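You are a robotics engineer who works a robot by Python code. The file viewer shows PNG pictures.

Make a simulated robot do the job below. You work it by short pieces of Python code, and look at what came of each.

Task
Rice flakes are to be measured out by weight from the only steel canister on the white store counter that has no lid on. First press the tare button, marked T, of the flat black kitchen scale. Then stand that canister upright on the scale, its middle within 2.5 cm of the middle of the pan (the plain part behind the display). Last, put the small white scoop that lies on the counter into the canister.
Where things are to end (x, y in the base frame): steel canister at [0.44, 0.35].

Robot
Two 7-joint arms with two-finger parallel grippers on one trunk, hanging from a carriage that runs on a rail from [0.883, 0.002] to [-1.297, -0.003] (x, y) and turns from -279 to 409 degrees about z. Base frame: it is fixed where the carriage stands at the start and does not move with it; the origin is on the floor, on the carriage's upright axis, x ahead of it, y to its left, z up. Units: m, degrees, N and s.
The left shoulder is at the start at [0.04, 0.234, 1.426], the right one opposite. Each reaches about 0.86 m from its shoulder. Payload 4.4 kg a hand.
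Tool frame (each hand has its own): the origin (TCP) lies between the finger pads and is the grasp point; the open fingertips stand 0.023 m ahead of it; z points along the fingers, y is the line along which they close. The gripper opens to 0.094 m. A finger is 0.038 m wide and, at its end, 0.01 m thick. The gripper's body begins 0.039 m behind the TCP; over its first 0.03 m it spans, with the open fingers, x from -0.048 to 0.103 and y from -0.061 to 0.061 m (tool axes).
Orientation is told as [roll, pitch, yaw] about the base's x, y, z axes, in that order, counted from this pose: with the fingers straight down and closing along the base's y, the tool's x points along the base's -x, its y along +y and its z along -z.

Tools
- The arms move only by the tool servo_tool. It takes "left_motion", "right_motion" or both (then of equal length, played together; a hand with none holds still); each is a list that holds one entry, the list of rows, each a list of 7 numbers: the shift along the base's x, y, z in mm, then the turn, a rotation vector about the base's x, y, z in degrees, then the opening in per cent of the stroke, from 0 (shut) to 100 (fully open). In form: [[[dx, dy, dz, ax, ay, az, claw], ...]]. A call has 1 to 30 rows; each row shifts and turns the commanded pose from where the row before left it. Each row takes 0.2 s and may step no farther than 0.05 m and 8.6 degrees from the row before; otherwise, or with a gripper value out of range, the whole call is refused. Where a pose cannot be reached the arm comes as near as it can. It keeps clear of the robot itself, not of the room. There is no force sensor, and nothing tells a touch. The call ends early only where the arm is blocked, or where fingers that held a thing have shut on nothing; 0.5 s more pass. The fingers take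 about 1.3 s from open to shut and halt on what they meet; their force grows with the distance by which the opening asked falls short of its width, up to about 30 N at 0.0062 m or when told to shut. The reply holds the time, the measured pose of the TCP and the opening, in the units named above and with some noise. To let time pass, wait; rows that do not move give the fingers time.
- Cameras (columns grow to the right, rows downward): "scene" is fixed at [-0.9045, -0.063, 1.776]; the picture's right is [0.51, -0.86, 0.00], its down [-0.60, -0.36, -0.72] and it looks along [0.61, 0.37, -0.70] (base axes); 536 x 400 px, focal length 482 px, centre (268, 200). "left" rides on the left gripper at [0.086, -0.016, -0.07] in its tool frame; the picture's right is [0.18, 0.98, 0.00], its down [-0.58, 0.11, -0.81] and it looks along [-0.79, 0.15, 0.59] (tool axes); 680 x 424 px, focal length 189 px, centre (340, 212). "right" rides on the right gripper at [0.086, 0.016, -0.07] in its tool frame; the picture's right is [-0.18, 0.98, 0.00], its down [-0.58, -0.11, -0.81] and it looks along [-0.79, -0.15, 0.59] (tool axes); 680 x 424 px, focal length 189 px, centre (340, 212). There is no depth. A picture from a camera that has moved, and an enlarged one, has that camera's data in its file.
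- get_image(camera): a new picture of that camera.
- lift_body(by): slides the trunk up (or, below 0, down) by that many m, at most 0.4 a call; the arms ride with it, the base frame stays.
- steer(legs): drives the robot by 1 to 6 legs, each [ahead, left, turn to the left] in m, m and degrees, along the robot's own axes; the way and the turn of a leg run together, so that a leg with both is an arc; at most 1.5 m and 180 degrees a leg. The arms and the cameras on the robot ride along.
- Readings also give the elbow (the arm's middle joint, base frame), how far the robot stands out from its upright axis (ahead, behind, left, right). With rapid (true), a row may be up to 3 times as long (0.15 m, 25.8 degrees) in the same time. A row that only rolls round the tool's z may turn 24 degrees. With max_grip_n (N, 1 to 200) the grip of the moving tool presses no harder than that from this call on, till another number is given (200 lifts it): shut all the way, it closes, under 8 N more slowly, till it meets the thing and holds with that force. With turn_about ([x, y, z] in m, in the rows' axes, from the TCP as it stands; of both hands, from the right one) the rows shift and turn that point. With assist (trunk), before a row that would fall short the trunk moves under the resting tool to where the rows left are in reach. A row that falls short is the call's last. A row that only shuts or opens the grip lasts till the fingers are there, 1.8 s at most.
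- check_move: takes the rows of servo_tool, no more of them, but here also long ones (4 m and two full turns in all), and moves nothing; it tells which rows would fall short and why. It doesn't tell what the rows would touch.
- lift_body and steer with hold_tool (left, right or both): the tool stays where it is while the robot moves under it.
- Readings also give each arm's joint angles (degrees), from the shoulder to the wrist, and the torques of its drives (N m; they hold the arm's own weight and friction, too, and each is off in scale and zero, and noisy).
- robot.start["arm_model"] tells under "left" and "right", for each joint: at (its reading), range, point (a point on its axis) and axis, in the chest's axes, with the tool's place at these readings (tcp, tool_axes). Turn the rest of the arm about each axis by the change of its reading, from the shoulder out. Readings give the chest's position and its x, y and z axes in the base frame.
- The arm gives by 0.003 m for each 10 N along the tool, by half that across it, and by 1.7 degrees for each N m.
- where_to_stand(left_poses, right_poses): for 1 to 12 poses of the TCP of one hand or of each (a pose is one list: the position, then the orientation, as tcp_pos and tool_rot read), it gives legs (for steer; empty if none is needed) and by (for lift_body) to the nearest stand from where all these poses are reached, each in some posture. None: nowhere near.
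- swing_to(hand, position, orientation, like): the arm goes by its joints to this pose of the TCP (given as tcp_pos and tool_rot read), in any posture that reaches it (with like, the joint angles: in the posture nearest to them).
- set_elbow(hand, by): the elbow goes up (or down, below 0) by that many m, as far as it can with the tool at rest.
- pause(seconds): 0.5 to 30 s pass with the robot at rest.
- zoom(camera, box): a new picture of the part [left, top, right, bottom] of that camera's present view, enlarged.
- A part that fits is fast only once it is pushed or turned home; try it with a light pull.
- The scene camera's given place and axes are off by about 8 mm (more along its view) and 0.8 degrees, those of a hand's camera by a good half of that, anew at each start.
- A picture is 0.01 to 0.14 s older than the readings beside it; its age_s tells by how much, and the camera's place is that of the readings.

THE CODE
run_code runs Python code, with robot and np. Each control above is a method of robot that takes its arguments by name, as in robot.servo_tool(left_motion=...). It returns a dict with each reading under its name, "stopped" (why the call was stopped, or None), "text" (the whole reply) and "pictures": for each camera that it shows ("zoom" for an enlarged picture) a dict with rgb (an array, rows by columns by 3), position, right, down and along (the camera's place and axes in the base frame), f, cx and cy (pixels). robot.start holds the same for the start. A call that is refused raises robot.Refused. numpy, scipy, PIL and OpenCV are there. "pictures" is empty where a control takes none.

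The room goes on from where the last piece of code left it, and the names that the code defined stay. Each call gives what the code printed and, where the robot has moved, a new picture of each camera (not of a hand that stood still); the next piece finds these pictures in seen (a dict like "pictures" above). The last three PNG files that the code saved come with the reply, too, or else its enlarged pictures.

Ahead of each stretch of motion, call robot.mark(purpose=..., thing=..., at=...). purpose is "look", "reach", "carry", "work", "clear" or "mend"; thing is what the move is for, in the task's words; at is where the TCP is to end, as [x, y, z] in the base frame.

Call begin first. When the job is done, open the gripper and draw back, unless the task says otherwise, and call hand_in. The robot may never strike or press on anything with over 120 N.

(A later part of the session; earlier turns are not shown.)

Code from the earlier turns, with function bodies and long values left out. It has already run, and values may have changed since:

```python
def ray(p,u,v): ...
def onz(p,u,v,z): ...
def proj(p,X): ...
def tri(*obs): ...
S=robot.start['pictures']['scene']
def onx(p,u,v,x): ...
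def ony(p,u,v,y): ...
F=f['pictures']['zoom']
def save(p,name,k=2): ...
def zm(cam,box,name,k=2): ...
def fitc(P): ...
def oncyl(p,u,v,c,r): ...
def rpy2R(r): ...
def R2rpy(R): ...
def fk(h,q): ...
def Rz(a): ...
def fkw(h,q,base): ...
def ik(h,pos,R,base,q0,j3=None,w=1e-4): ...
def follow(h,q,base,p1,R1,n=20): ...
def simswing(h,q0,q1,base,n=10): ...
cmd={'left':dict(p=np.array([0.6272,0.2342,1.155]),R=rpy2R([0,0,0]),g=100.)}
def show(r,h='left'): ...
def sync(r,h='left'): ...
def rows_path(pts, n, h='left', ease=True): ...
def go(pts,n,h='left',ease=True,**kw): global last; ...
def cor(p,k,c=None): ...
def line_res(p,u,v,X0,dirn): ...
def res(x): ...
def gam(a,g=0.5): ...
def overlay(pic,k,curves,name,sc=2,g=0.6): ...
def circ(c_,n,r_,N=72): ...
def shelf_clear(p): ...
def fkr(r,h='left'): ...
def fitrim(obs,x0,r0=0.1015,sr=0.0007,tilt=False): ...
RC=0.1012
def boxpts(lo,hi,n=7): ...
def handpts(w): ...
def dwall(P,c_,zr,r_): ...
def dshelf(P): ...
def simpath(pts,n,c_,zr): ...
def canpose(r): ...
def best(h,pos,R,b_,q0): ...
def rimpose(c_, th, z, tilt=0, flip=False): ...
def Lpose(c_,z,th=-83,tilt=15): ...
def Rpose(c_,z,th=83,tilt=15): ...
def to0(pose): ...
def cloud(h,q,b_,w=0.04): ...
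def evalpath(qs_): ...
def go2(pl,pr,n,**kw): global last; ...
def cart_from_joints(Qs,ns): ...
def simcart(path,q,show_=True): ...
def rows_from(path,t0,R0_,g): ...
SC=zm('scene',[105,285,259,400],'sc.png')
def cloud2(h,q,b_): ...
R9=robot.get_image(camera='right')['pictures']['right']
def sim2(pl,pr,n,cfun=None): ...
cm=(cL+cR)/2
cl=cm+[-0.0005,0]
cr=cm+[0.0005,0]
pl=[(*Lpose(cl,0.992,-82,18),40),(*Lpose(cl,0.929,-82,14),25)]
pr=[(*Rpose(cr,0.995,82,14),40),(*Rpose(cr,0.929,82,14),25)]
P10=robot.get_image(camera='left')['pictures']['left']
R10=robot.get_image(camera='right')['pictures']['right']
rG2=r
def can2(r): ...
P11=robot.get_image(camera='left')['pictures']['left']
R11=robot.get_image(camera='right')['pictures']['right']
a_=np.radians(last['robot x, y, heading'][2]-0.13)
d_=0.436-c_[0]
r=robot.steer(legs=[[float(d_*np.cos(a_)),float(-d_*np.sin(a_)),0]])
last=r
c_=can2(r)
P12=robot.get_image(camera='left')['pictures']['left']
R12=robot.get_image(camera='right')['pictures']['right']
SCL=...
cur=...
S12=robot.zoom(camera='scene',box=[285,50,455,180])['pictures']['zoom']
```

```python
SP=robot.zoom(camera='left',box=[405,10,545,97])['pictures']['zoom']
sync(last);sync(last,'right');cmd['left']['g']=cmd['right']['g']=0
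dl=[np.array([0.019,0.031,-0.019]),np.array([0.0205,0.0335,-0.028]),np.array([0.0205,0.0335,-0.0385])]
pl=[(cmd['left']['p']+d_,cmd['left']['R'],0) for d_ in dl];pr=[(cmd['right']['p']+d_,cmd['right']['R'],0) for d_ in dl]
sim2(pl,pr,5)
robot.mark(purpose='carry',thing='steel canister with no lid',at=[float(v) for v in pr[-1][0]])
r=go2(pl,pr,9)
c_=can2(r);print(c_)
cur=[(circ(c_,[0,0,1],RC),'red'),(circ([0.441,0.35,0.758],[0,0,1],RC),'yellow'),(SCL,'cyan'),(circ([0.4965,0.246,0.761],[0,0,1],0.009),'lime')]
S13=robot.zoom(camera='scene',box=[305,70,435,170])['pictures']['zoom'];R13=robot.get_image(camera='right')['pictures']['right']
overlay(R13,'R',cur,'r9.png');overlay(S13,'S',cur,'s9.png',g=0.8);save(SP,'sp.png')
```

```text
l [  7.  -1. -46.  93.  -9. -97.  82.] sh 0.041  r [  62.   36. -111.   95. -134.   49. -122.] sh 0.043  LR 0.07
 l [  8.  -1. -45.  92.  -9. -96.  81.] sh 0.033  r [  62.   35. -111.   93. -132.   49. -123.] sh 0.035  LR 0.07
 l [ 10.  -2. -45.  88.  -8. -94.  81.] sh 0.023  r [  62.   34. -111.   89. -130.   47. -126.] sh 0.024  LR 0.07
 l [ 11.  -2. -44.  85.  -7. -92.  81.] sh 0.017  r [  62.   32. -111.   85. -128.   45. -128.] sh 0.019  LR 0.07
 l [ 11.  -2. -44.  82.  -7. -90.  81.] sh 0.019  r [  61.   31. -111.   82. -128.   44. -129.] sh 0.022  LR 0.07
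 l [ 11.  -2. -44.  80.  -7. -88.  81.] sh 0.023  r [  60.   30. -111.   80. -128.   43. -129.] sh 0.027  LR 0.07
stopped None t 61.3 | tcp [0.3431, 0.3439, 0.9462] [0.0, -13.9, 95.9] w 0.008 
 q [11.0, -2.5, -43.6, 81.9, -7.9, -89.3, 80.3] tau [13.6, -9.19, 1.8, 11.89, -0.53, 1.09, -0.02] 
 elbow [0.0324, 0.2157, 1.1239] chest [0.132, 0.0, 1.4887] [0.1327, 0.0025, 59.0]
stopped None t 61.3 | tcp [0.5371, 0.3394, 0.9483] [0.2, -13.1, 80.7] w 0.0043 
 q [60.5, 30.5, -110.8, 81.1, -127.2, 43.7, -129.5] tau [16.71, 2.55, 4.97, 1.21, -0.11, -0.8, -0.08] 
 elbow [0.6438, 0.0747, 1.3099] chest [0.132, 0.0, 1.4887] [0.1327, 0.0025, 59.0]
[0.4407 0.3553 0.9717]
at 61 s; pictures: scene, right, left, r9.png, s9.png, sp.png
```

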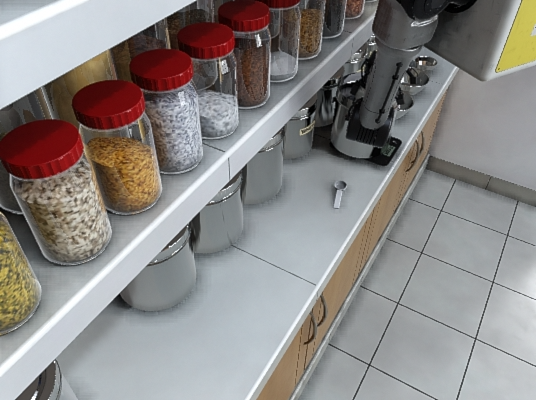

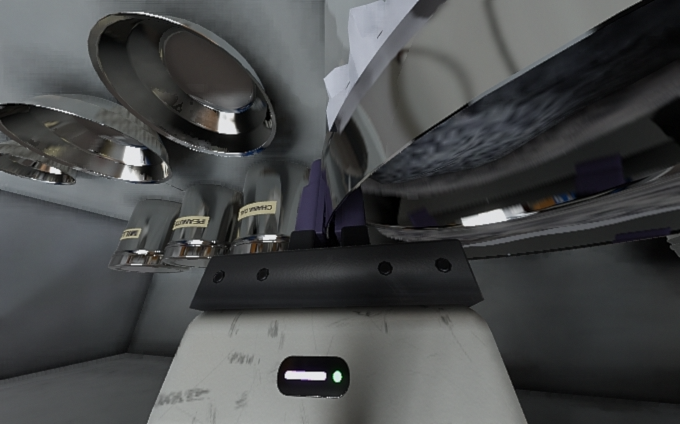

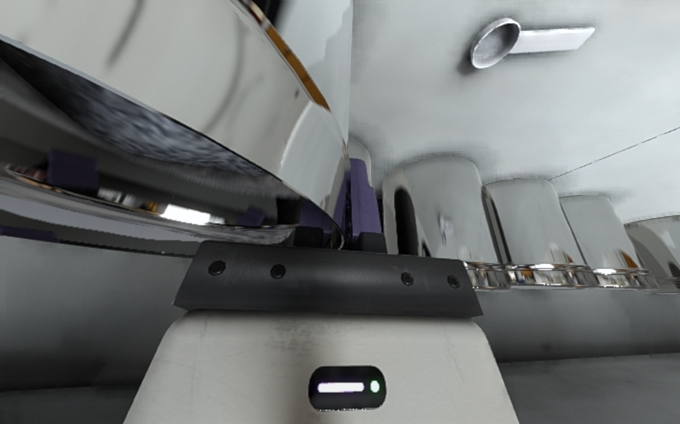

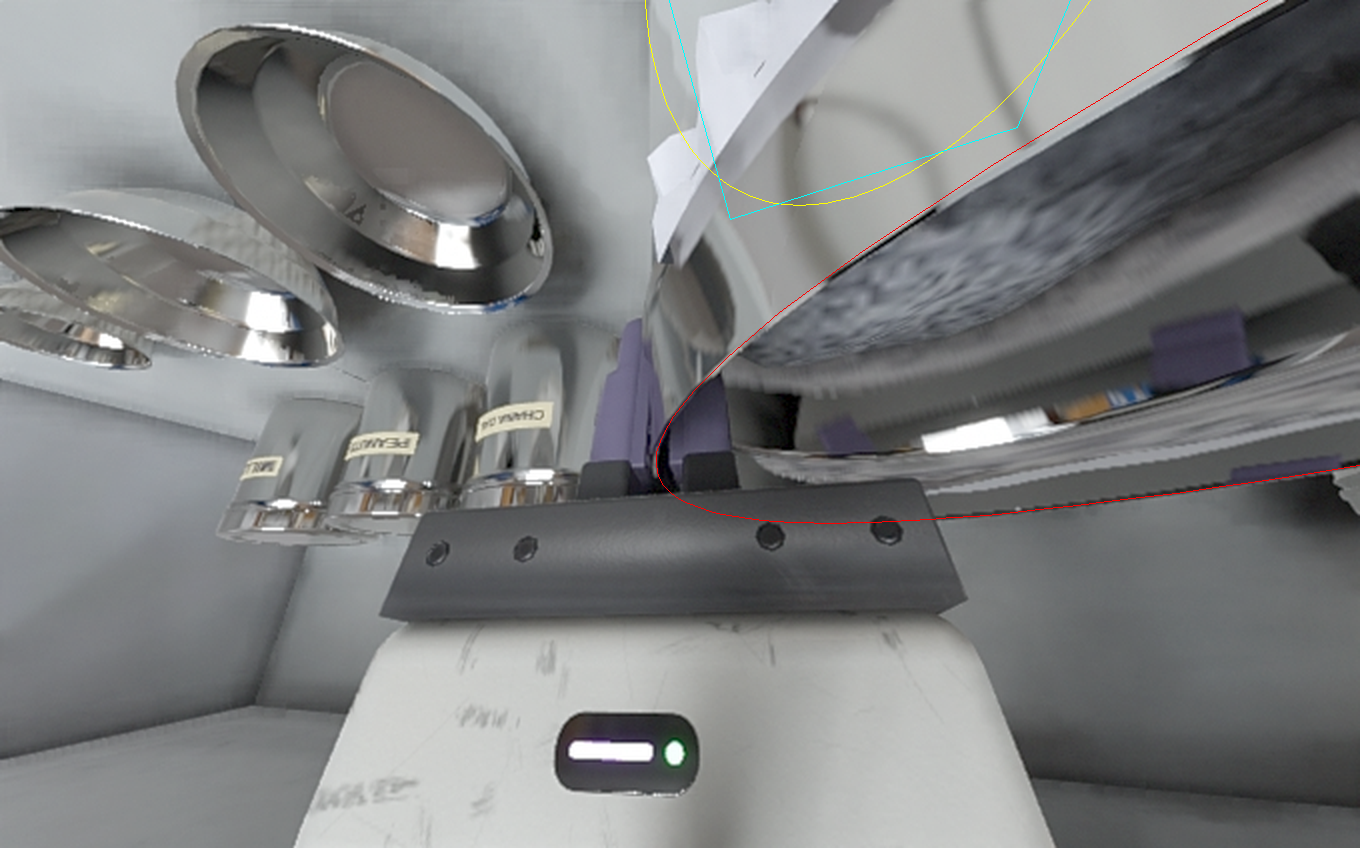

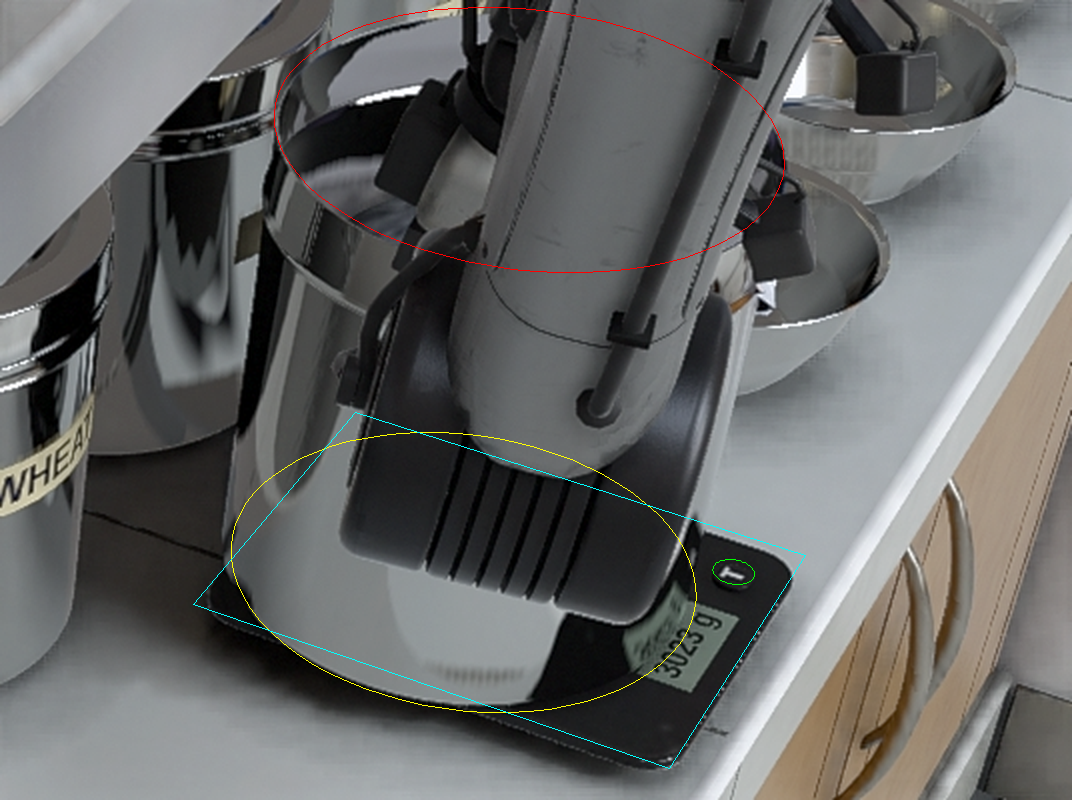

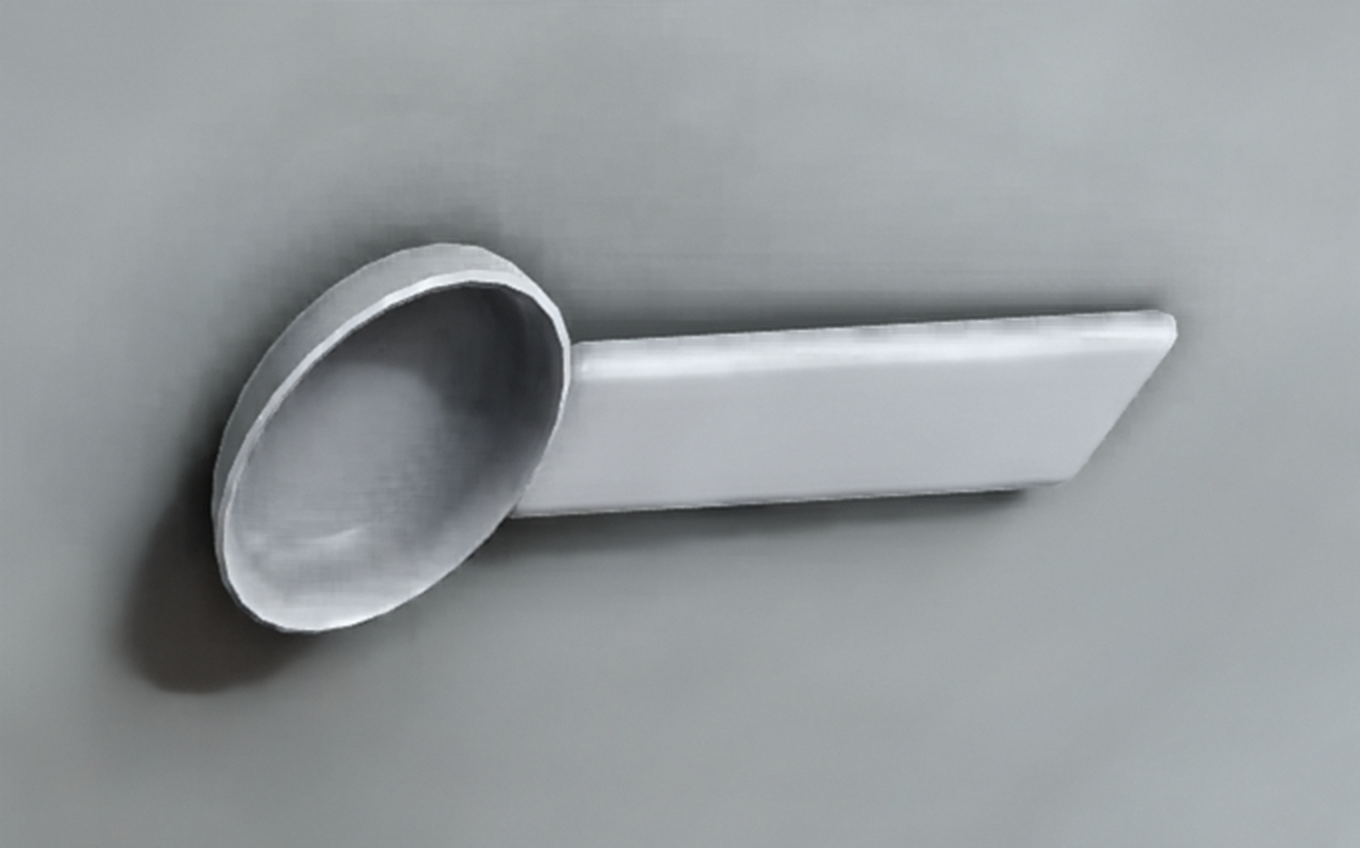

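```python
cS=cor(SP,'L');cF=cor(F,'S')
hpts=[tri((cS,a_[0]/2,a_[1]/2),(cF,b__[0]/2,b__[1]/2)) for a_,b__ in [((395,451),(545,268)),((1172,330),(522,578)),((1072,478),(449,568)),((580,366),(566,342)),((515,514),(496,332))]]
for h_ in hpts:print(h_)
print('fill',[oncyl(cor(SC,'S'),u/2,v/2,(-0.5761,0.3212),0.1005)[1][2] for u,v in [(215,540),(300,380),(430,265),(560,225),(700,250),(820,345)]])
Hm=(hpts[3][0]+hpts[4][0])/2;He=(hpts[1][0]+hpts[2][0])/2;ud=(hpts[0][0]-He)[:2];ud/=np.linalg.norm(ud);ys=np.degrees(np.arctan2(ud[1],ud[0]));GS=Hm[:2]-0.024*ud;print(GS,ys)
sync(last);sync(last,'right');cmd['left']['g']=cmd['right']['g']=35
CC3=np.array([0.4405,0.3545])
pL=cmd['left']['p'];pR=cmd['right']['p']
pl=[(pL+[0.004,-0.022,0.035],rpy2R([0,-16,100]),35),(pL+[0.003,-0.035,0.064],rpy2R([0,-16,98]),35),([0.24,0.295,0.99],rpy2R([0,-8,60]),42),([GS[0],GS[1],0.83],rpy2R([0,0,ys]),45)]
pr=[(pR+[-0.004,-0.022,0.035],rpy2R([0,-16,77]),35),(pR+[-0.003,-0.035,0.064],rpy2R([0,-16,77]),35),([0.63,0.25,1.03],rpy2R([0,-15,80]),35)]
sim2(pl,pr,18,(CC3,0.9715))
```

```text
(array([0.195 , 0.3139, 0.7553]), [0.0001871501712122966, 0.00018715017121225544])
(array([0.1093, 0.2794, 0.7427]), [0.0011470975538019196, 0.0011470975538017852])
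(array([0.1034, 0.2947, 0.7428]), [0.0008033944408276048, 0.0008033944408276918])
(array([0.1786, 0.3009, 0.751 ]), [0.0008181685761398917, 0.0008181685761398485])
(array([0.1728, 0.3162, 0.7512]), [0.0006200688103408752, 0.0006200688103407646])
fill [np.float64(0.8468748155907803), np.float64(0.8511239804849579), np.float64(0.8632354450750511), np.float64(0.8681497883827686), np.float64(0.8646759866113772), np.float64(0.8540311620084937)]
[0.1527 0.3016] 16.822680757393695
 l [ 11.  -3. -44.  81.  -8. -89.  80.] sh 0.020 [0.013, 0.015, 0.005, 0.011] r [  61.   30. -111.   81. -127.   44. -130.] sh 0.022 [0.016, 0.013, 0.008, 0.014] LR 0.072
 l [ 11.  -3. -44.  83. -10. -91.  82.] sh 0.024 [0.012, 0.016, 0.013, 0.018] r [  60.   31. -111.   82. -128.   44. -128.] sh 0.022 [0.016, 0.013, 0.01, 0.015] LR 0.067
 l [ 10.  -4. -44.  85. -11. -93.  84.] sh 0.030 [0.012, 0.015, 0.025, 0.03] r [  60.   32. -110.   83. -130.   45. -126.] sh 0.023 [0.016, 0.012, 0.013, 0.018] LR 0.063
 l [  9.  -4. -45.  88. -13. -97.  84.] sh 0.037 [0.013, 0.013, 0.042, 0.049] r [  60.   33. -110.   85. -132.   45. -124.] sh 0.026 [0.016, 0.012, 0.018, 0.023] LR 0.061
 l [   9.   -4.  -46.   94.  -13. -101.   83.] sh 0.046 [0.024, 0.013, 0.068, 0.077] r [  60.   34. -109.   88. -134.   46. -122.] sh 0.028 [0.016, 0.012, 0.025, 0.029] LR 0.063
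 l [   8.   -3.  -47.   95.  -11. -101.   80.] sh 0.050 [0.029, 0.011, 0.067, 0.082] r [  61.   35. -109.   90. -135.   48. -120.] sh 0.033 [0.015, 0.013, 0.033, 0.038] LR 0.071
 l [   7.    1.  -48.   99.   -8. -100.   75.] sh 0.051 [0.042, 0.013, 0.067, 0.094] r [  61.   37. -109.   93. -136.   49. -119.] sh 0.037 [0.013, 0.014, 0.043, 0.05] LR 0.091
 l [  6.   6. -49. 104.  -3. -99.  68.] sh 0.049 [0.063, 0.023, 0.072, 0.114] r [  63.   38. -109.   97. -136.   50. -118.] sh 0.043 [0.011, 0.018, 0.059, 0.066] LR 0.12
 l [  5.  12. -50. 108.   2. -97.  61.] sh 0.045 [0.087, 0.048, 0.074, 0.141] r [  64.   40. -109.   99. -136.   52. -118.] sh 0.049 [0.015, 0.027, 0.07, 0.079] LR 0.149
 l [  4.  16. -51. 110.   7. -95.  54.] sh 0.041 [0.107, 0.071, 0.082, 0.165] r [  64.   41. -109.  101. -136.   52. -118.] sh 0.055 [0.018, 0.035, 0.075, 0.086] LR 0.176
 l [  4.  20. -52. 111.  11. -92.  48.] sh 0.038 [0.121, 0.088, 0.089, 0.182] r [  64.   43. -109.  102. -136.   51. -119.] sh 0.060 [0.022, 0.044, 0.079, 0.094] LR 0.201
 l [  4.  23. -53. 109.  14. -89.  43.] sh 0.034 [0.133, 0.105, 0.097, 0.198] r [  65.   44. -109.  103. -135.   51. -120.] sh 0.066 [0.028, 0.054, 0.082, 0.102] LR 0.229
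 l [  5.  25. -55. 107.  16. -85.  37.] sh 0.026 [0.145, 0.121, 0.108, 0.213] r [  65.   46. -110.  103. -134.   50. -122.] sh 0.072 [0.037, 0.067, 0.087, 0.11] LR 0.258
 l [  5.  26. -57. 104.  17. -81.  32.] sh 0.021 [0.154, 0.135, 0.122, 0.226] r [  66.   48. -110.  103. -133.   48. -124.] sh 0.078 [0.047, 0.08, 0.092, 0.12] LR 0.288
 l [  6.  27. -59. 100.  18. -77.  27.] sh 0.017 [0.162, 0.147, 0.135, 0.238] r [  67.   49. -111.  102. -132.   47. -127.] sh 0.083 [0.058, 0.093, 0.098, 0.129] LR 0.317
 l [  6.  27. -60.  96.  19. -74.  23.] sh 0.014 [0.167, 0.156, 0.145, 0.247] r [  67.   50. -111.  101. -130.   46. -129.] sh 0.088 [0.069, 0.105, 0.104, 0.138] LR 0.345
 l [  7.  27. -62.  92.  20. -71.  19.] sh 0.013 [0.171, 0.163, 0.152, 0.254] r [  68.   51. -112.  101. -129.   45. -132.] sh 0.092 [0.079, 0.116, 0.11, 0.146] LR 0.368
 l [  7.  26. -63.  88.  20. -69.  16.] sh 0.012 [0.174, 0.168, 0.157, 0.258] r [  68.   52. -112.  100. -127.   44. -134.] sh 0.095 [0.087, 0.125, 0.114, 0.153] LR 0.384
 l [  8.  26. -63.  86.  20. -67.  15.] sh 0.012 [0.176, 0.171, 0.16, 0.261] r [  68.   53. -112.  100. -126.   43. -135.] sh 0.097 [0.093, 0.131, 0.118, 0.158] LR 0.394
at 61 s; pictures: none, as the robot has not moved
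```

```python
pl=[(pL+[0.004,-0.022,0.037],rpy2R([0,-16,100]),35),(pL+[0.003,-0.037,0.07],rpy2R([0,-16,98]),35),([0.26,0.29,1.012],rpy2R([0,-9,68]),42),([0.185,0.282,0.985],rpy2R([0,0,35]),45)]
pr=[(pR+[-0.004,-0.022,0.037],rpy2R([0,-16,77]),35),(pR+[-0.003,-0.037,0.07],rpy2R([0,-16,77]),35),([0.65,0.25,1.10],rpy2R([0,-15,85]),35)]
sim2(pl,pr,12,(CC3,0.9715))
b1=(0.132,59,1.4887);q=np.array(last['left_joint angles'])
for p_ in pl:q,e_,el=follow('left',q,b1,p_[0],p_[1],6)
print(q,el)
b2=(0.132,59,1.4887-0.11)
for nm,p_,rp in [('pre',[GS[0],GS[1],0.80],[0,0,ys]),('grasp',[GS[0],GS[1],0.765],[0,0,ys]),('up',[0.19,0.30,0.90],[0,0,ys]),('up2',[0.27,0.31,1.01],[8,0,15]),('over',[0.42,0.335,1.015],[16,0,10]),('down',[0.44,0.348,0.925],[14,8,10])]:
    q,e_,el=follow('left',q,b2,p_,rpy2R(rp),8);print(nm,q.round(0),round(e_,4),el,round(dshelf(cloud2('left',q,b2)),3))
```

```text
l [ 11.  -3. -44.  81.  -8. -89.  80.] sh 0.020 [0.013, 0.015, 0.005, 0.011] r [  61.   30. -111.   81. -127.   44. -130.] sh 0.022 [0.016, 0.013, 0.008, 0.014] LR 0.072
 l [ 11.  -3. -44.  83. -10. -91.  82.] sh 0.025 [0.012, 0.016, 0.015, 0.02] r [  60.   32. -110.   83. -129.   44. -127.] sh 0.022 [0.016, 0.012, 0.013, 0.018] LR 0.066
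 l [ 10.  -4. -45.  86. -12. -95.  84.] sh 0.032 [0.012, 0.015, 0.032, 0.037] r [  61.   33. -110.   87. -133.   46. -123.] sh 0.026 [0.016, 0.012, 0.022, 0.027] LR 0.06
 l [   9.   -5.  -46.   92.  -13. -100.   84.] sh 0.043 [0.02, 0.012, 0.062, 0.07] r [  61.   36. -109.   91. -135.   48. -120.] sh 0.033 [0.015, 0.013, 0.037, 0.042] LR 0.059
 l [   8.   -4.  -47.   96.  -12. -102.   81.] sh 0.052 [0.032, 0.017, 0.074, 0.087] r [  63.   38. -109.   97. -136.   50. -118.] sh 0.043 [0.011, 0.018, 0.059, 0.066] LR 0.065
 l [   7.    1.  -48.  101.   -8. -102.   75.] sh 0.054 [0.047, 0.021, 0.076, 0.102] r [  65.   41. -109.  102. -136.   53. -118.] sh 0.050 [0.026, 0.038, 0.082, 0.092] LR 0.094
 l [   5.    7.  -49.  107.   -2. -101.   67.] sh 0.052 [0.072, 0.035, 0.085, 0.128] r [  66.   44. -109.  106. -134.   54. -119.] sh 0.056 [0.046, 0.061, 0.102, 0.116] LR 0.139
 l [   4.   12.  -50.  111.    4. -100.   60.] sh 0.047 [0.096, 0.058, 0.091, 0.157] r [  69.   48. -109.  108. -132.   54. -122.] sh 0.062 [0.067, 0.086, 0.122, 0.139] LR 0.183
 l [  4.  17. -51. 114.   9. -99.  53.] sh 0.045 [0.113, 0.079, 0.099, 0.181] r [  71.   51. -109.  109. -129.   53. -127.] sh 0.067 [0.089, 0.112, 0.14, 0.162] LR 0.226
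 l [  4.  20. -52. 115.  13. -98.  47.] sh 0.042 [0.128, 0.099, 0.109, 0.201] r [  73.   54. -110.  109. -126.   51. -133.] sh 0.075 [0.11, 0.135, 0.157, 0.182] LR 0.269
 l [  5.  23. -53. 115.  16. -97.  42.] sh 0.032 [0.14, 0.116, 0.119, 0.217] r [  74.   56. -110.  108. -122.   50. -139.] sh 0.082 [0.128, 0.155, 0.171, 0.199] LR 0.307
 l [  5.  25. -54. 115.  18. -96.  38.] sh 0.024 [0.149, 0.129, 0.127, 0.228] r [  75.   58. -111.  106. -119.   48. -144.] sh 0.086 [0.141, 0.17, 0.182, 0.212] LR 0.338
 l [  5.  26. -55. 115.  19. -96.  35.] sh 0.020 [0.155, 0.137, 0.133, 0.235] r [  76.   58. -111.  105. -117.   48. -148.] sh 0.089 [0.149, 0.18, 0.188, 0.22] LR 0.357
[  5.4143  25.6964 -54.873  114.573   19.106  -95.819   34.7538] [-0.1416  0.2703  1.1434]
pre [  7.  31. -60. 103.  21. -80.  17.] 0.0 [-0.1626  0.29    1.0471] 0.036
grasp [  7.  29. -61.  96.  20. -75.  15.] 0.0 [-0.1529  0.2833  1.0413] 0.041
up [ 12.  28. -58. 117.  25. -98.  21.] 0.0 [-0.1364  0.3093  1.0476] 0.023
up2 [  33.   19.  -68.  120.   33. -115.   33.] 0.0 [-0.0241  0.3804  1.079 ] -0.024
over [  45.    0.  -72.   91.   29. -110.   25.] 0.0 [0.1156 0.374  1.121 ] -0.044
down [  44.   -6.  -75.   68.   30. -100.   17.] 0.0 [0.1451 0.3441 1.1179] -0.025
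at 61 s; pictures: none, as the robot has not moved
```

```python
def lowest(q,b_):
    t,R,_,_=fkw('left',q,b_);best_=None
    for j3 in np.arange(q[2],20,4):
        q,e_,el=ik('left',t,R,b_,q,j3)
        if e_<1e-3 and(best_ is None or el[2]<best_[1][2]):best_=(q,el)
    return best_
pl=[(pL+[0.004,-0.022,0.037],rpy2R([0,-16,100]),35),(pL+[0.003,-0.037,0.07],rpy2R([0,-16,98]),35),([0.27,0.288,1.012],rpy2R([0,-9,68]),42),([0.20,0.28,0.975],rpy2R([0,0,35]),45)]
for Hh in [1.4887,1.39]:
    q=np.array(last['left_joint angles'])
    for p_ in pl:q,e_,el=follow('left',q,b1,p_[0],p_[1],5)
    print(q.round(0),el,round(dshelf(cloud2('left',q,b1)),3));q,el=lowest(q,b1);print('tucked',q.round(0),el)
    b2=(0.132,59,Hh)
    for nm,p_,rp in [('pre',[GS[0],GS[1],0.80],[0,0,ys]),('grasp',[GS[0],GS[1],0.765],[0,0,ys]),('up',[0.19,0.30,0.90],[0,0,ys]),('up2',[0.26,0.31,1.005],[10,0,15]),('mid',[0.34,0.325,1.02],[16,0,15]),('over',[0.42,0.335,1.015],[16,0,15]),('down',[0.435,0.348,0.925],[14,6,15])]:
        q,e_,el=follow('left',q,b2,p_,rpy2R(rp),6);print(' ',nm,q.round(0),round(e_,4),el,round(dshelf(cloud2('left',q,b2)),3))
```

```text
[  6.  23. -56. 111.  18. -95.  35.] [-0.1266  0.2679  1.1389] 0.024
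tucked [-10.   6. -32. 111.  -0. -99.   8.] [-0.0913  0.1332  1.116 ]
  pre [ -6.  12. -35.  78.   7. -67.  -8.] 0.0 [-0.1055  0.1756  1.1178] 0.117
  grasp [ -3.  10. -36.  69.   7. -60.  -9.] 0.0 [-0.0854  0.1809  1.1156] 0.112
  up [ -6.  12. -35.  98.   6. -86.  -6.] 0.0 [-0.1057  0.1725  1.1177] 0.057
  up2 [   2.    5.  -42.  107.   -5. -104.   -3.] 0.0 [-0.0426  0.1916  1.1147] 0.029
  mid [  11.   -3.  -46.   94.  -11. -104.   -1.] 0.0 [0.0363 0.2107 1.1268] 0.015
  over [ 19. -13. -45.  76. -11. -99.   1.] 0.0 [0.1127 0.2216 1.1558] 0.02
  down [ 27. -19. -43.  45.  -8. -83.   2.] 0.0 [0.1627 0.2339 1.1879] 0.029
[  6.  23. -56. 111.  18. -95.  35.] [-0.1266  0.2679  1.1389] 0.024
tucked [-10.   6. -32. 111.  -0. -99.   8.] [-0.0913  0.1332  1.116 ]
  pre [-10.  16. -34. 101.   8. -84.  -7.] 0.0 [-0.139   0.1688  1.0256] 0.127
  grasp [ -9.  15. -34.  94.   7. -78.  -8.] 0.0 [-0.1301  0.1693  1.0235] 0.127
  up [  -6.   13.  -34.  115.    7. -103.   -5.] 0.0 [-0.11    0.1772  1.02  ] 0.057
  up2 [  29.   20.  -67.  120.   27. -115.   30.] 0.0 [-0.0372  0.3646  1.0783] -0.014
  mid [  40.   10.  -73.  106.   29. -115.   33.] 0.0 [0.0488 0.3857 1.1097] -0.04
  over [  45.   -0.  -73.   89.   29. -109.   29.] 0.0 [0.1169 0.3703 1.13  ] -0.045
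  down [ 43.  -5. -75.  68.  29. -98.  22.] 0.0 [0.1382 0.3433 1.1235] -0.024
at 61 s; pictures: none, as the robot has not moved
```

```python
robot.mark(purpose='clear',thing='steel canister with no lid',at=[0.22,0.277,0.99])
r=robot.servo_tool(left_motion=[[[0,0,0,0,0,0,35]]],right_motion=[[[0,0,0,0,0,0,35]]]);last=r;show(r);show(r,'right');sync(r);sync(r,'right')
pL=cmd['left']['p'];pR=cmd['right']['p']
pl=[(pL+[0.004,-0.022,0.037],rpy2R([0,-16,99]),35),(pL+[0.003,-0.037,0.073],rpy2R([0,-16,97]),35),([0.275,0.288,1.014],rpy2R([0,-9,70]),42),([0.22,0.277,0.99],rpy2R([0,-2,45]),45)]
pr=[(pR+[-0.004,-0.022,0.037],rpy2R([0,-16,78]),35),(pR+[-0.003,-0.037,0.073],rpy2R([0,-16,78]),35),([0.635,0.25,1.05],rpy2R([0,-12,85]),35)]
r=go2(pl,pr,11)
if r is not None and r['stopped'] is None:
    q,el=lowest(np.array(r['left_joint angles']),b1);print(q,el,fkw('left',r['left_joint angles'],b1)[2][3])
S14=zm('scene',[305,70,435,170],'s14.png')
```

```text
stopped None t 62.5 | tcp [0.3434, 0.3438, 0.9412] [0.0, -13.9, 95.9] w 0.0329 
 q [11.0, -2.6, -43.6, 80.9, -8.0, -88.3, 80.5] tau [12.54, -6.5, 1.95, 11.67, -0.68, 0.44, -0.05] 
 elbow [0.0343, 0.214, 1.1281] chest [0.1326, 0.001, 1.4878] [0.1328, 0.0025, 59.0]
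stopped None t 62.5 | tcp [0.5374, 0.3383, 0.9426] [0.2, -13.1, 80.7] w 0.0333 
 q [60.1, 30.1, -110.9, 80.2, -127.3, 43.3, -129.7] tau [17.01, 4.09, 4.68, 0.08, 0.02, -0.39, -0.15] 
 elbow [0.6414, 0.0774, 1.3074] chest [0.1326, 0.001, 1.4878] [0.1328, 0.0025, 59.0]
Traceback (most recent call last):
  File "code60", line 7, in <module>
    r=go2(pl,pr,11)
  File "code41", line 10, in go2
    r=robot.servo_tool(left_motion=[rl],right_motion=[rr],**kw);last=r
Refused: row 6 steps farther than a row can; nothing moved
at 62 s; pictures: scene, right, left
```

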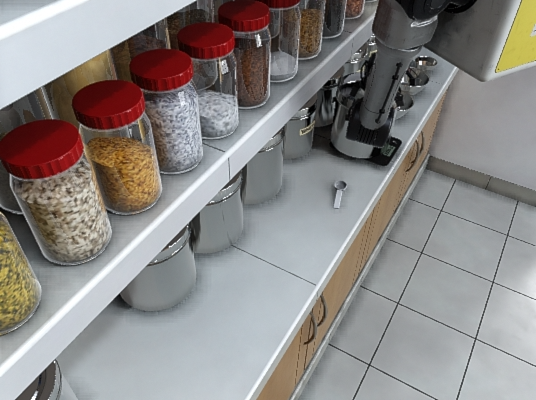

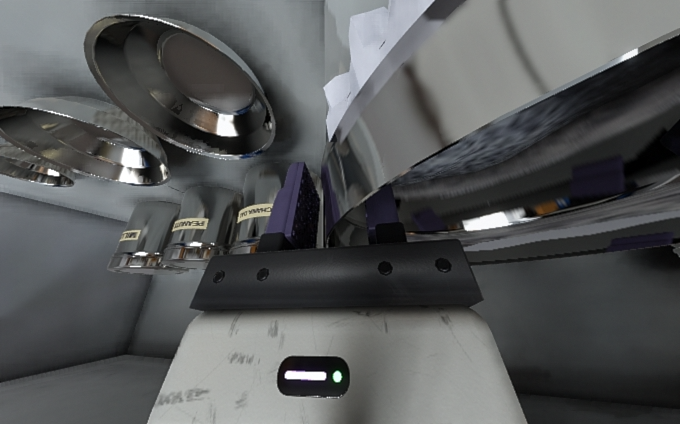

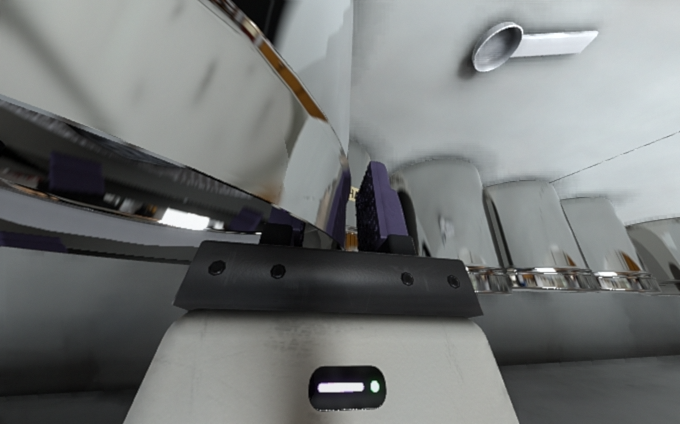

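```python
robot.mark(purpose='clear',thing='steel canister with no lid',at=[0.22,0.277,0.99])
r=go2(pl,pr,14)
if r is not None and r['stopped'] is None:
    q,el=lowest(np.array(r['left_joint angles']),b1);print(q,el,fkw('left',r['left_joint angles'],b1)[2][3])
S14=zm('scene',[305,70,435,170],'s14.png');R14=zm('right',[400,0,680,200],'r14.png')
```

```text
stopped None t 65.7 | tcp [0.2196, 0.2778, 0.9881] [0.0, -2.0, 45.1] w 0.0422 
 q [5.2, 19.9, -53.3, 112.5, 14.8, -97.6, 42.7] tau [8.12, -1.5, 3.7, 11.97, -0.35, 0.24, -0.11] 
 elbow [-0.1094, 0.2524, 1.1288] chest [0.1321, 0.0, 1.4861] [0.1328, 0.0025, 59.0]
stopped None t 65.7 | tcp [0.6353, 0.2484, 1.0488] [-0.2, -12.3, 85.0] w 0.0333 
 q [72.8, 53.4, -114.5, 100.7, -119.2, 45.1, -144.2] tau [15.04, 4.98, 5.26, -0.44, 0.03, -0.37, -0.07] 
 elbow [0.7182, -0.0343, 1.3996] chest [0.1321, 0.0, 1.4861] [0.1328, 0.0025, 59.0]
[  -9.1573    4.8927  -33.302   112.4995   -1.6905 -100.2924   19.3136] [-0.0785  0.1337  1.1147] [-0.111   0.2525  1.1312]
at 66 s; pictures: scene, right, left, s14.png, r14.png
```

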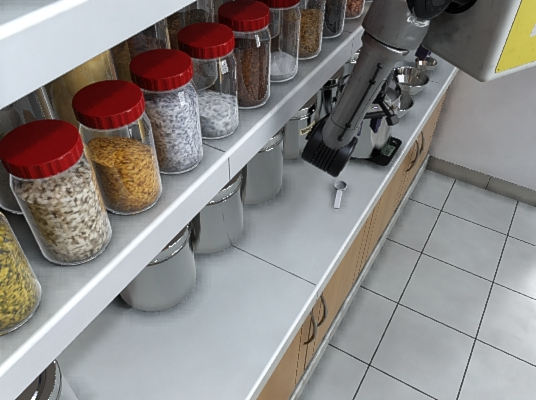

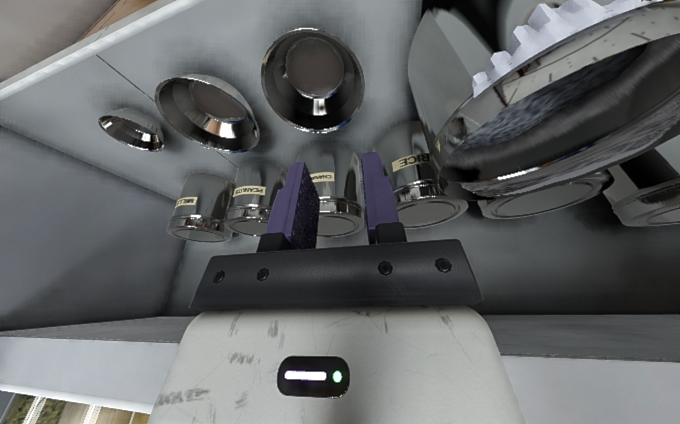

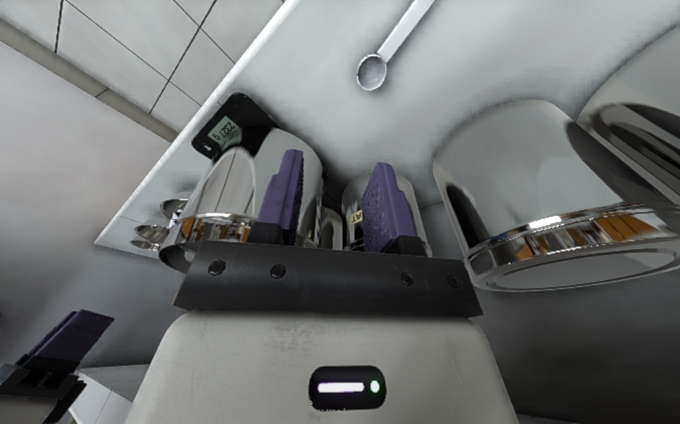

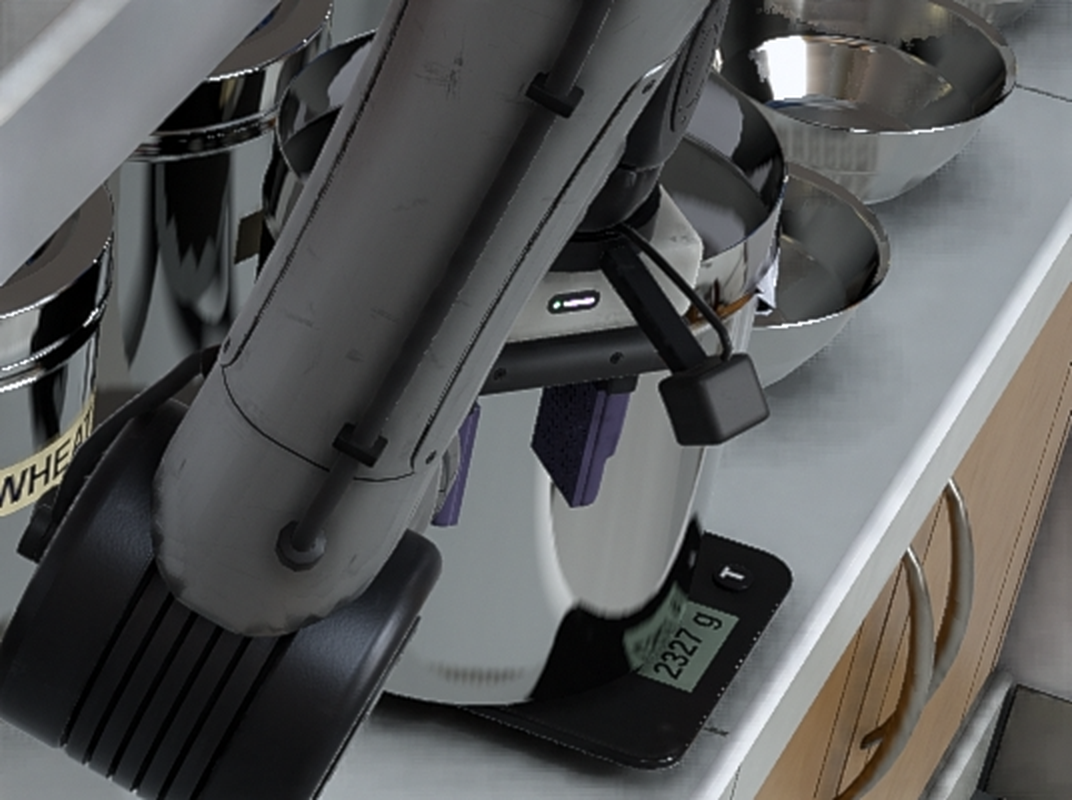

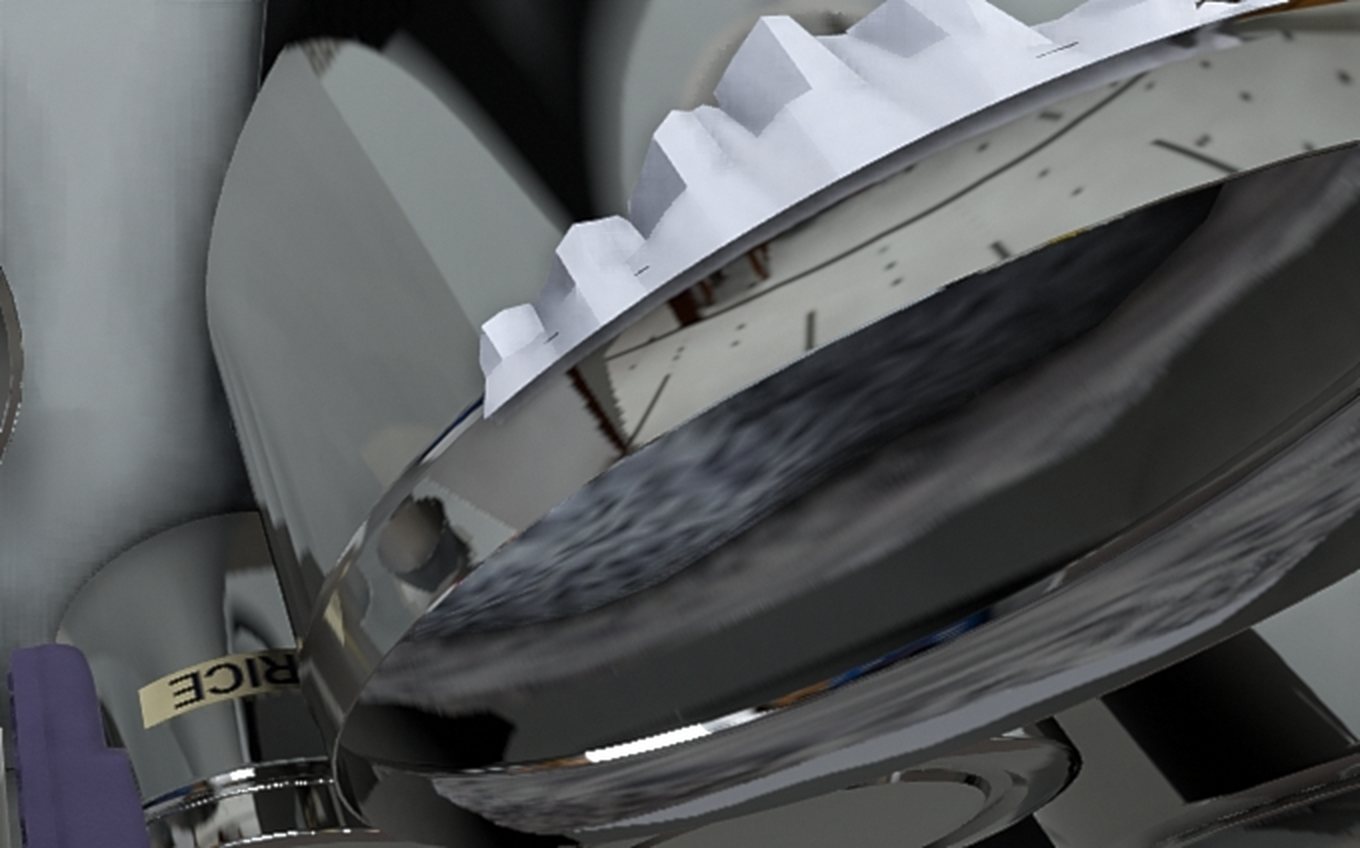

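```python
robot.mark(purpose='reach',thing='small white scoop',at=[float(GS[0]),float(GS[1]),0.765])
r=robot.set_elbow(hand='left',by=-0.02);last=r;show(r)
q,e_,el=follow('left',np.array(r['left_joint angles']),b1,[GS[0],GS[1],0.795],rpy2R([0,0,ys]),8);cl_=dshelf(cloud2('left',q,b1));print(q,el,cl_)
if cl_>0.06:
    r=go([([GS[0]+0.012,GS[1]-0.003,0.87],rpy2R([0,0,ys+4]),45),([GS[0],GS[1],0.795],rpy2R([0,0,ys]),42)],9)
    P15=zm('left',[200,0,480,260],'p15.png');S15=zm('scene',[290,150,390,225],'s15.png')
```

```text
stopped None t 66.7 | tcp [0.2195, 0.2783, 0.9881] [0.0, -1.9, 45.1] w 0.0422 
 q [-5.9, 9.4, -38.2, 112.3, 3.0, -100.1, 25.8] tau [7.02, -3.34, 2.47, 12.23, -0.44, 0.21, -0.05] 
 elbow [-0.0927, 0.1632, 1.1117] chest [0.1336, 0.0005, 1.4867] [0.1328, 0.0025, 59.0]
[ -1.164   16.5489 -45.3621  77.1298  11.8382 -64.8551  -0.5386] [-0.114   0.2114  1.123 ] 0.08115710243801501
stopped None t 69.2 | tcp [0.1511, 0.304, 0.795] [0.2, 0.5, 17.1] w 0.0394 
 q [-1.4, 16.6, -44.7, 77.4, 11.5, -65.5, -0.6] tau [7.02, -0.94, 2.7, 10.28, -0.39, 0.13, -0.05] 
 elbow [-0.1132, 0.2124, 1.1194] chest [0.1337, 0.0003, 1.4867] [0.1328, 0.0025, 59.0]
at 69 s; pictures: scene, left, p15.png, s15.png
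```

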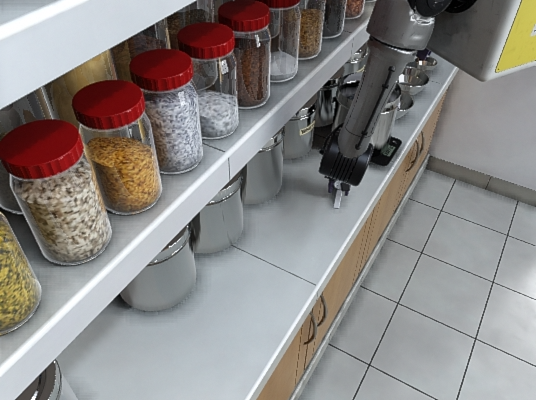

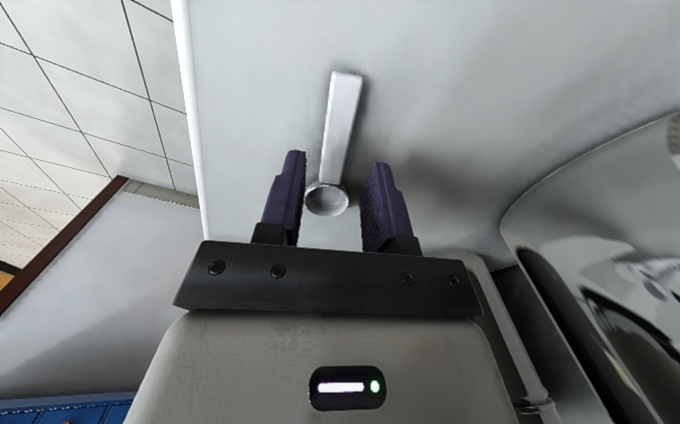

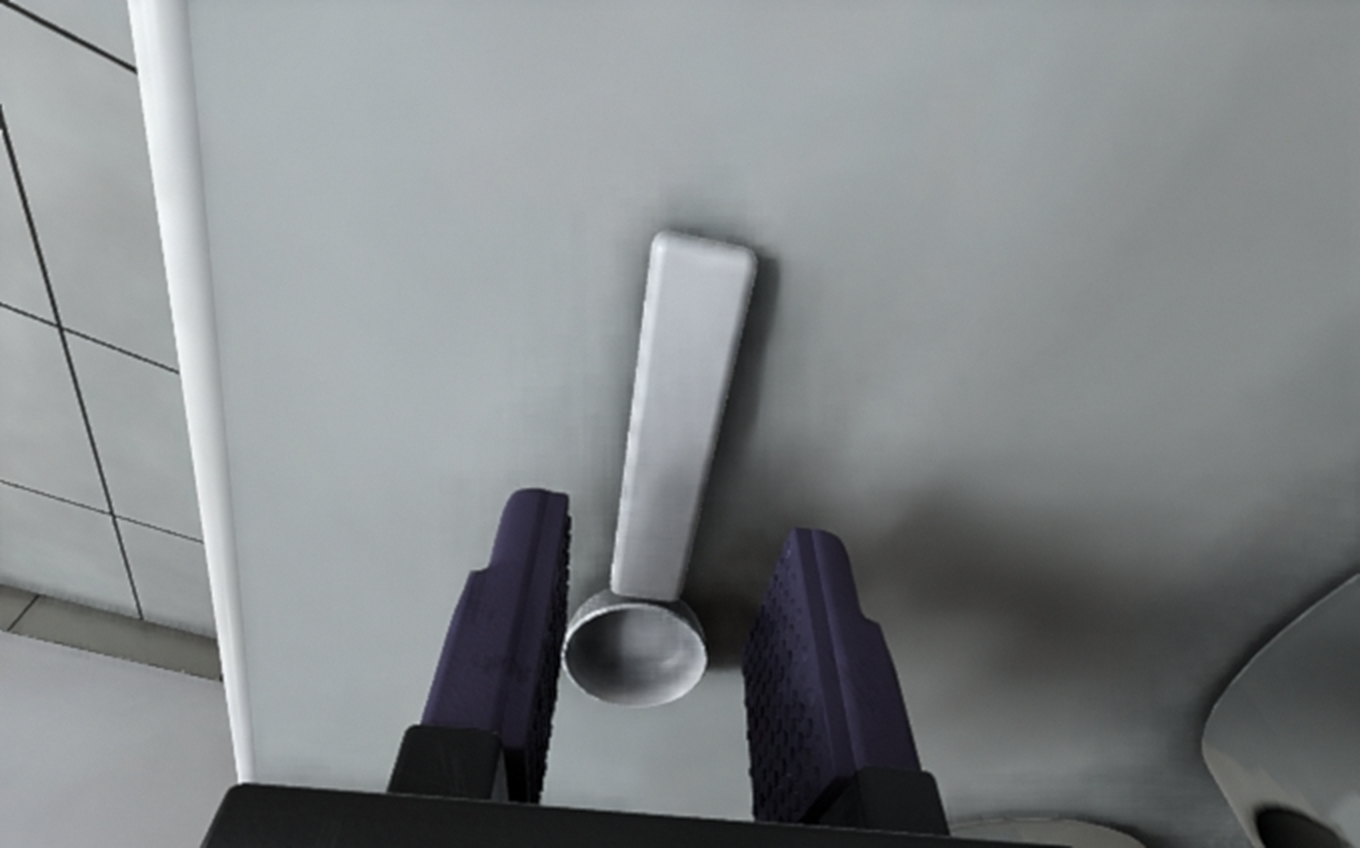

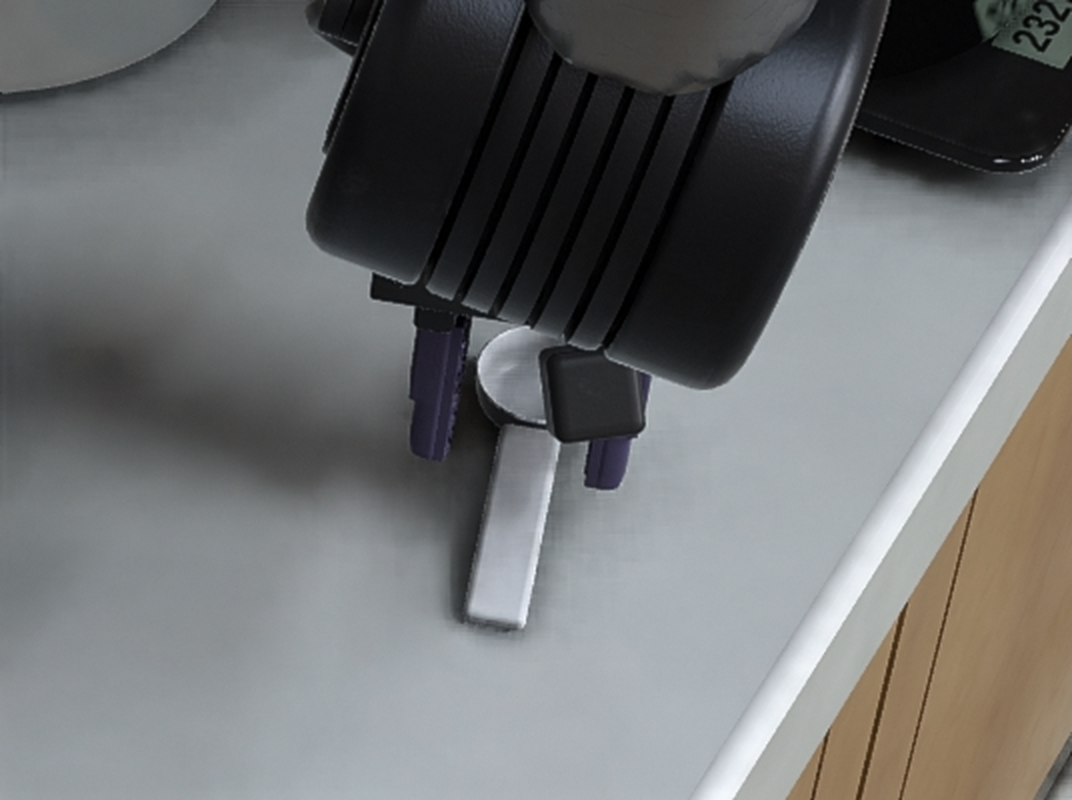

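```python
c15=cor(P15,'L');Rn=rpy2R(last['left_tool_rot']);tn=np.array(last['left_tcp_pos'])
for a_,b__,f_ in [((395,451),(635,655),(545,268)),((1172,330),(657,244),(522,578)),((1072,478),(751,262),(449,568)),((580,366),(615,592),(566,342)),((515,514),(679,599),(496,332))]:
    X1=tri((cS,a_[0]/2,a_[1]/2),(c15,b__[0]/2,b__[1]/2));X2=tri((cF,f_[0]/2,f_[1]/2),(c15,b__[0]/2,b__[1]/2));print(X1,X2[0],Rn.T@(X1[0]-tn))
# the flakes' surface, from the right camera's view of where they meet the wall
print([oncyl(cor(R14,'R'),u/2,v/2,CC3,0.1005)[1] for u,v in [(430,638),(600,605),(760,520),(900,420),(1050,350),(1180,245)]])
print(fitrim([(R14,'R',[(1355,143),(1222,183),(1060,239),(900,307),(760,380),(625,455),(500,548),(400,642),(345,712),(335,780),(365,825),(1100,702),(1250,625),(1355,568)],0.003)],[0.44,0.355,0.971,0.1012],r0=0.1012,sr=0.0003))
```

```text
(array([0.1936, 0.3157, 0.7531]), [0.0007256420848851006, 0.0007256420848850012]) [0.1764 0.3083 0.7706] [-0.0444 -0.0014  0.0415]
(array([0.1078, 0.2812, 0.7414]), [0.00029984700097974846, 0.0002998470009797299]) [0.1077 0.2796 0.7436] [ 0.0476 -0.0092  0.054 ]
(array([0.1026, 0.2961, 0.7423]), [0.0004185311117112381, 0.00041853111171128127]) [0.1024 0.2949 0.7436] [0.0482 0.0066 0.0532]
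(array([0.1773, 0.3029, 0.7495]), [0.0005772226550009165, 0.0005772226550008908]) [0.1592 0.2954 0.7691] [-0.0251 -0.0089  0.0453]
(array([0.1717, 0.3181, 0.7499]), [0.000648082163874407, 0.0006480821638743974]) [0.1539 0.3092 0.7696] [-0.0242  0.0072  0.0449]
[array([0.4699, 0.4506, 0.8769]), array([0.4106, 0.4505, 0.8761]), array([0.3705, 0.4266, 0.8704]), array([0.3493, 0.3968, 0.867 ]), array([0.341 , 0.3685, 0.8805]), array([0.341 , 0.3401, 0.8853])]
(array([0.4422, 0.3559, 0.972 , 0.1012]), np.float64(0.9668613554679341), array([0.0007, 0.0008, 0.0006, 0.0003]))
at 69 s; pictures: none, as the robot has not moved
```

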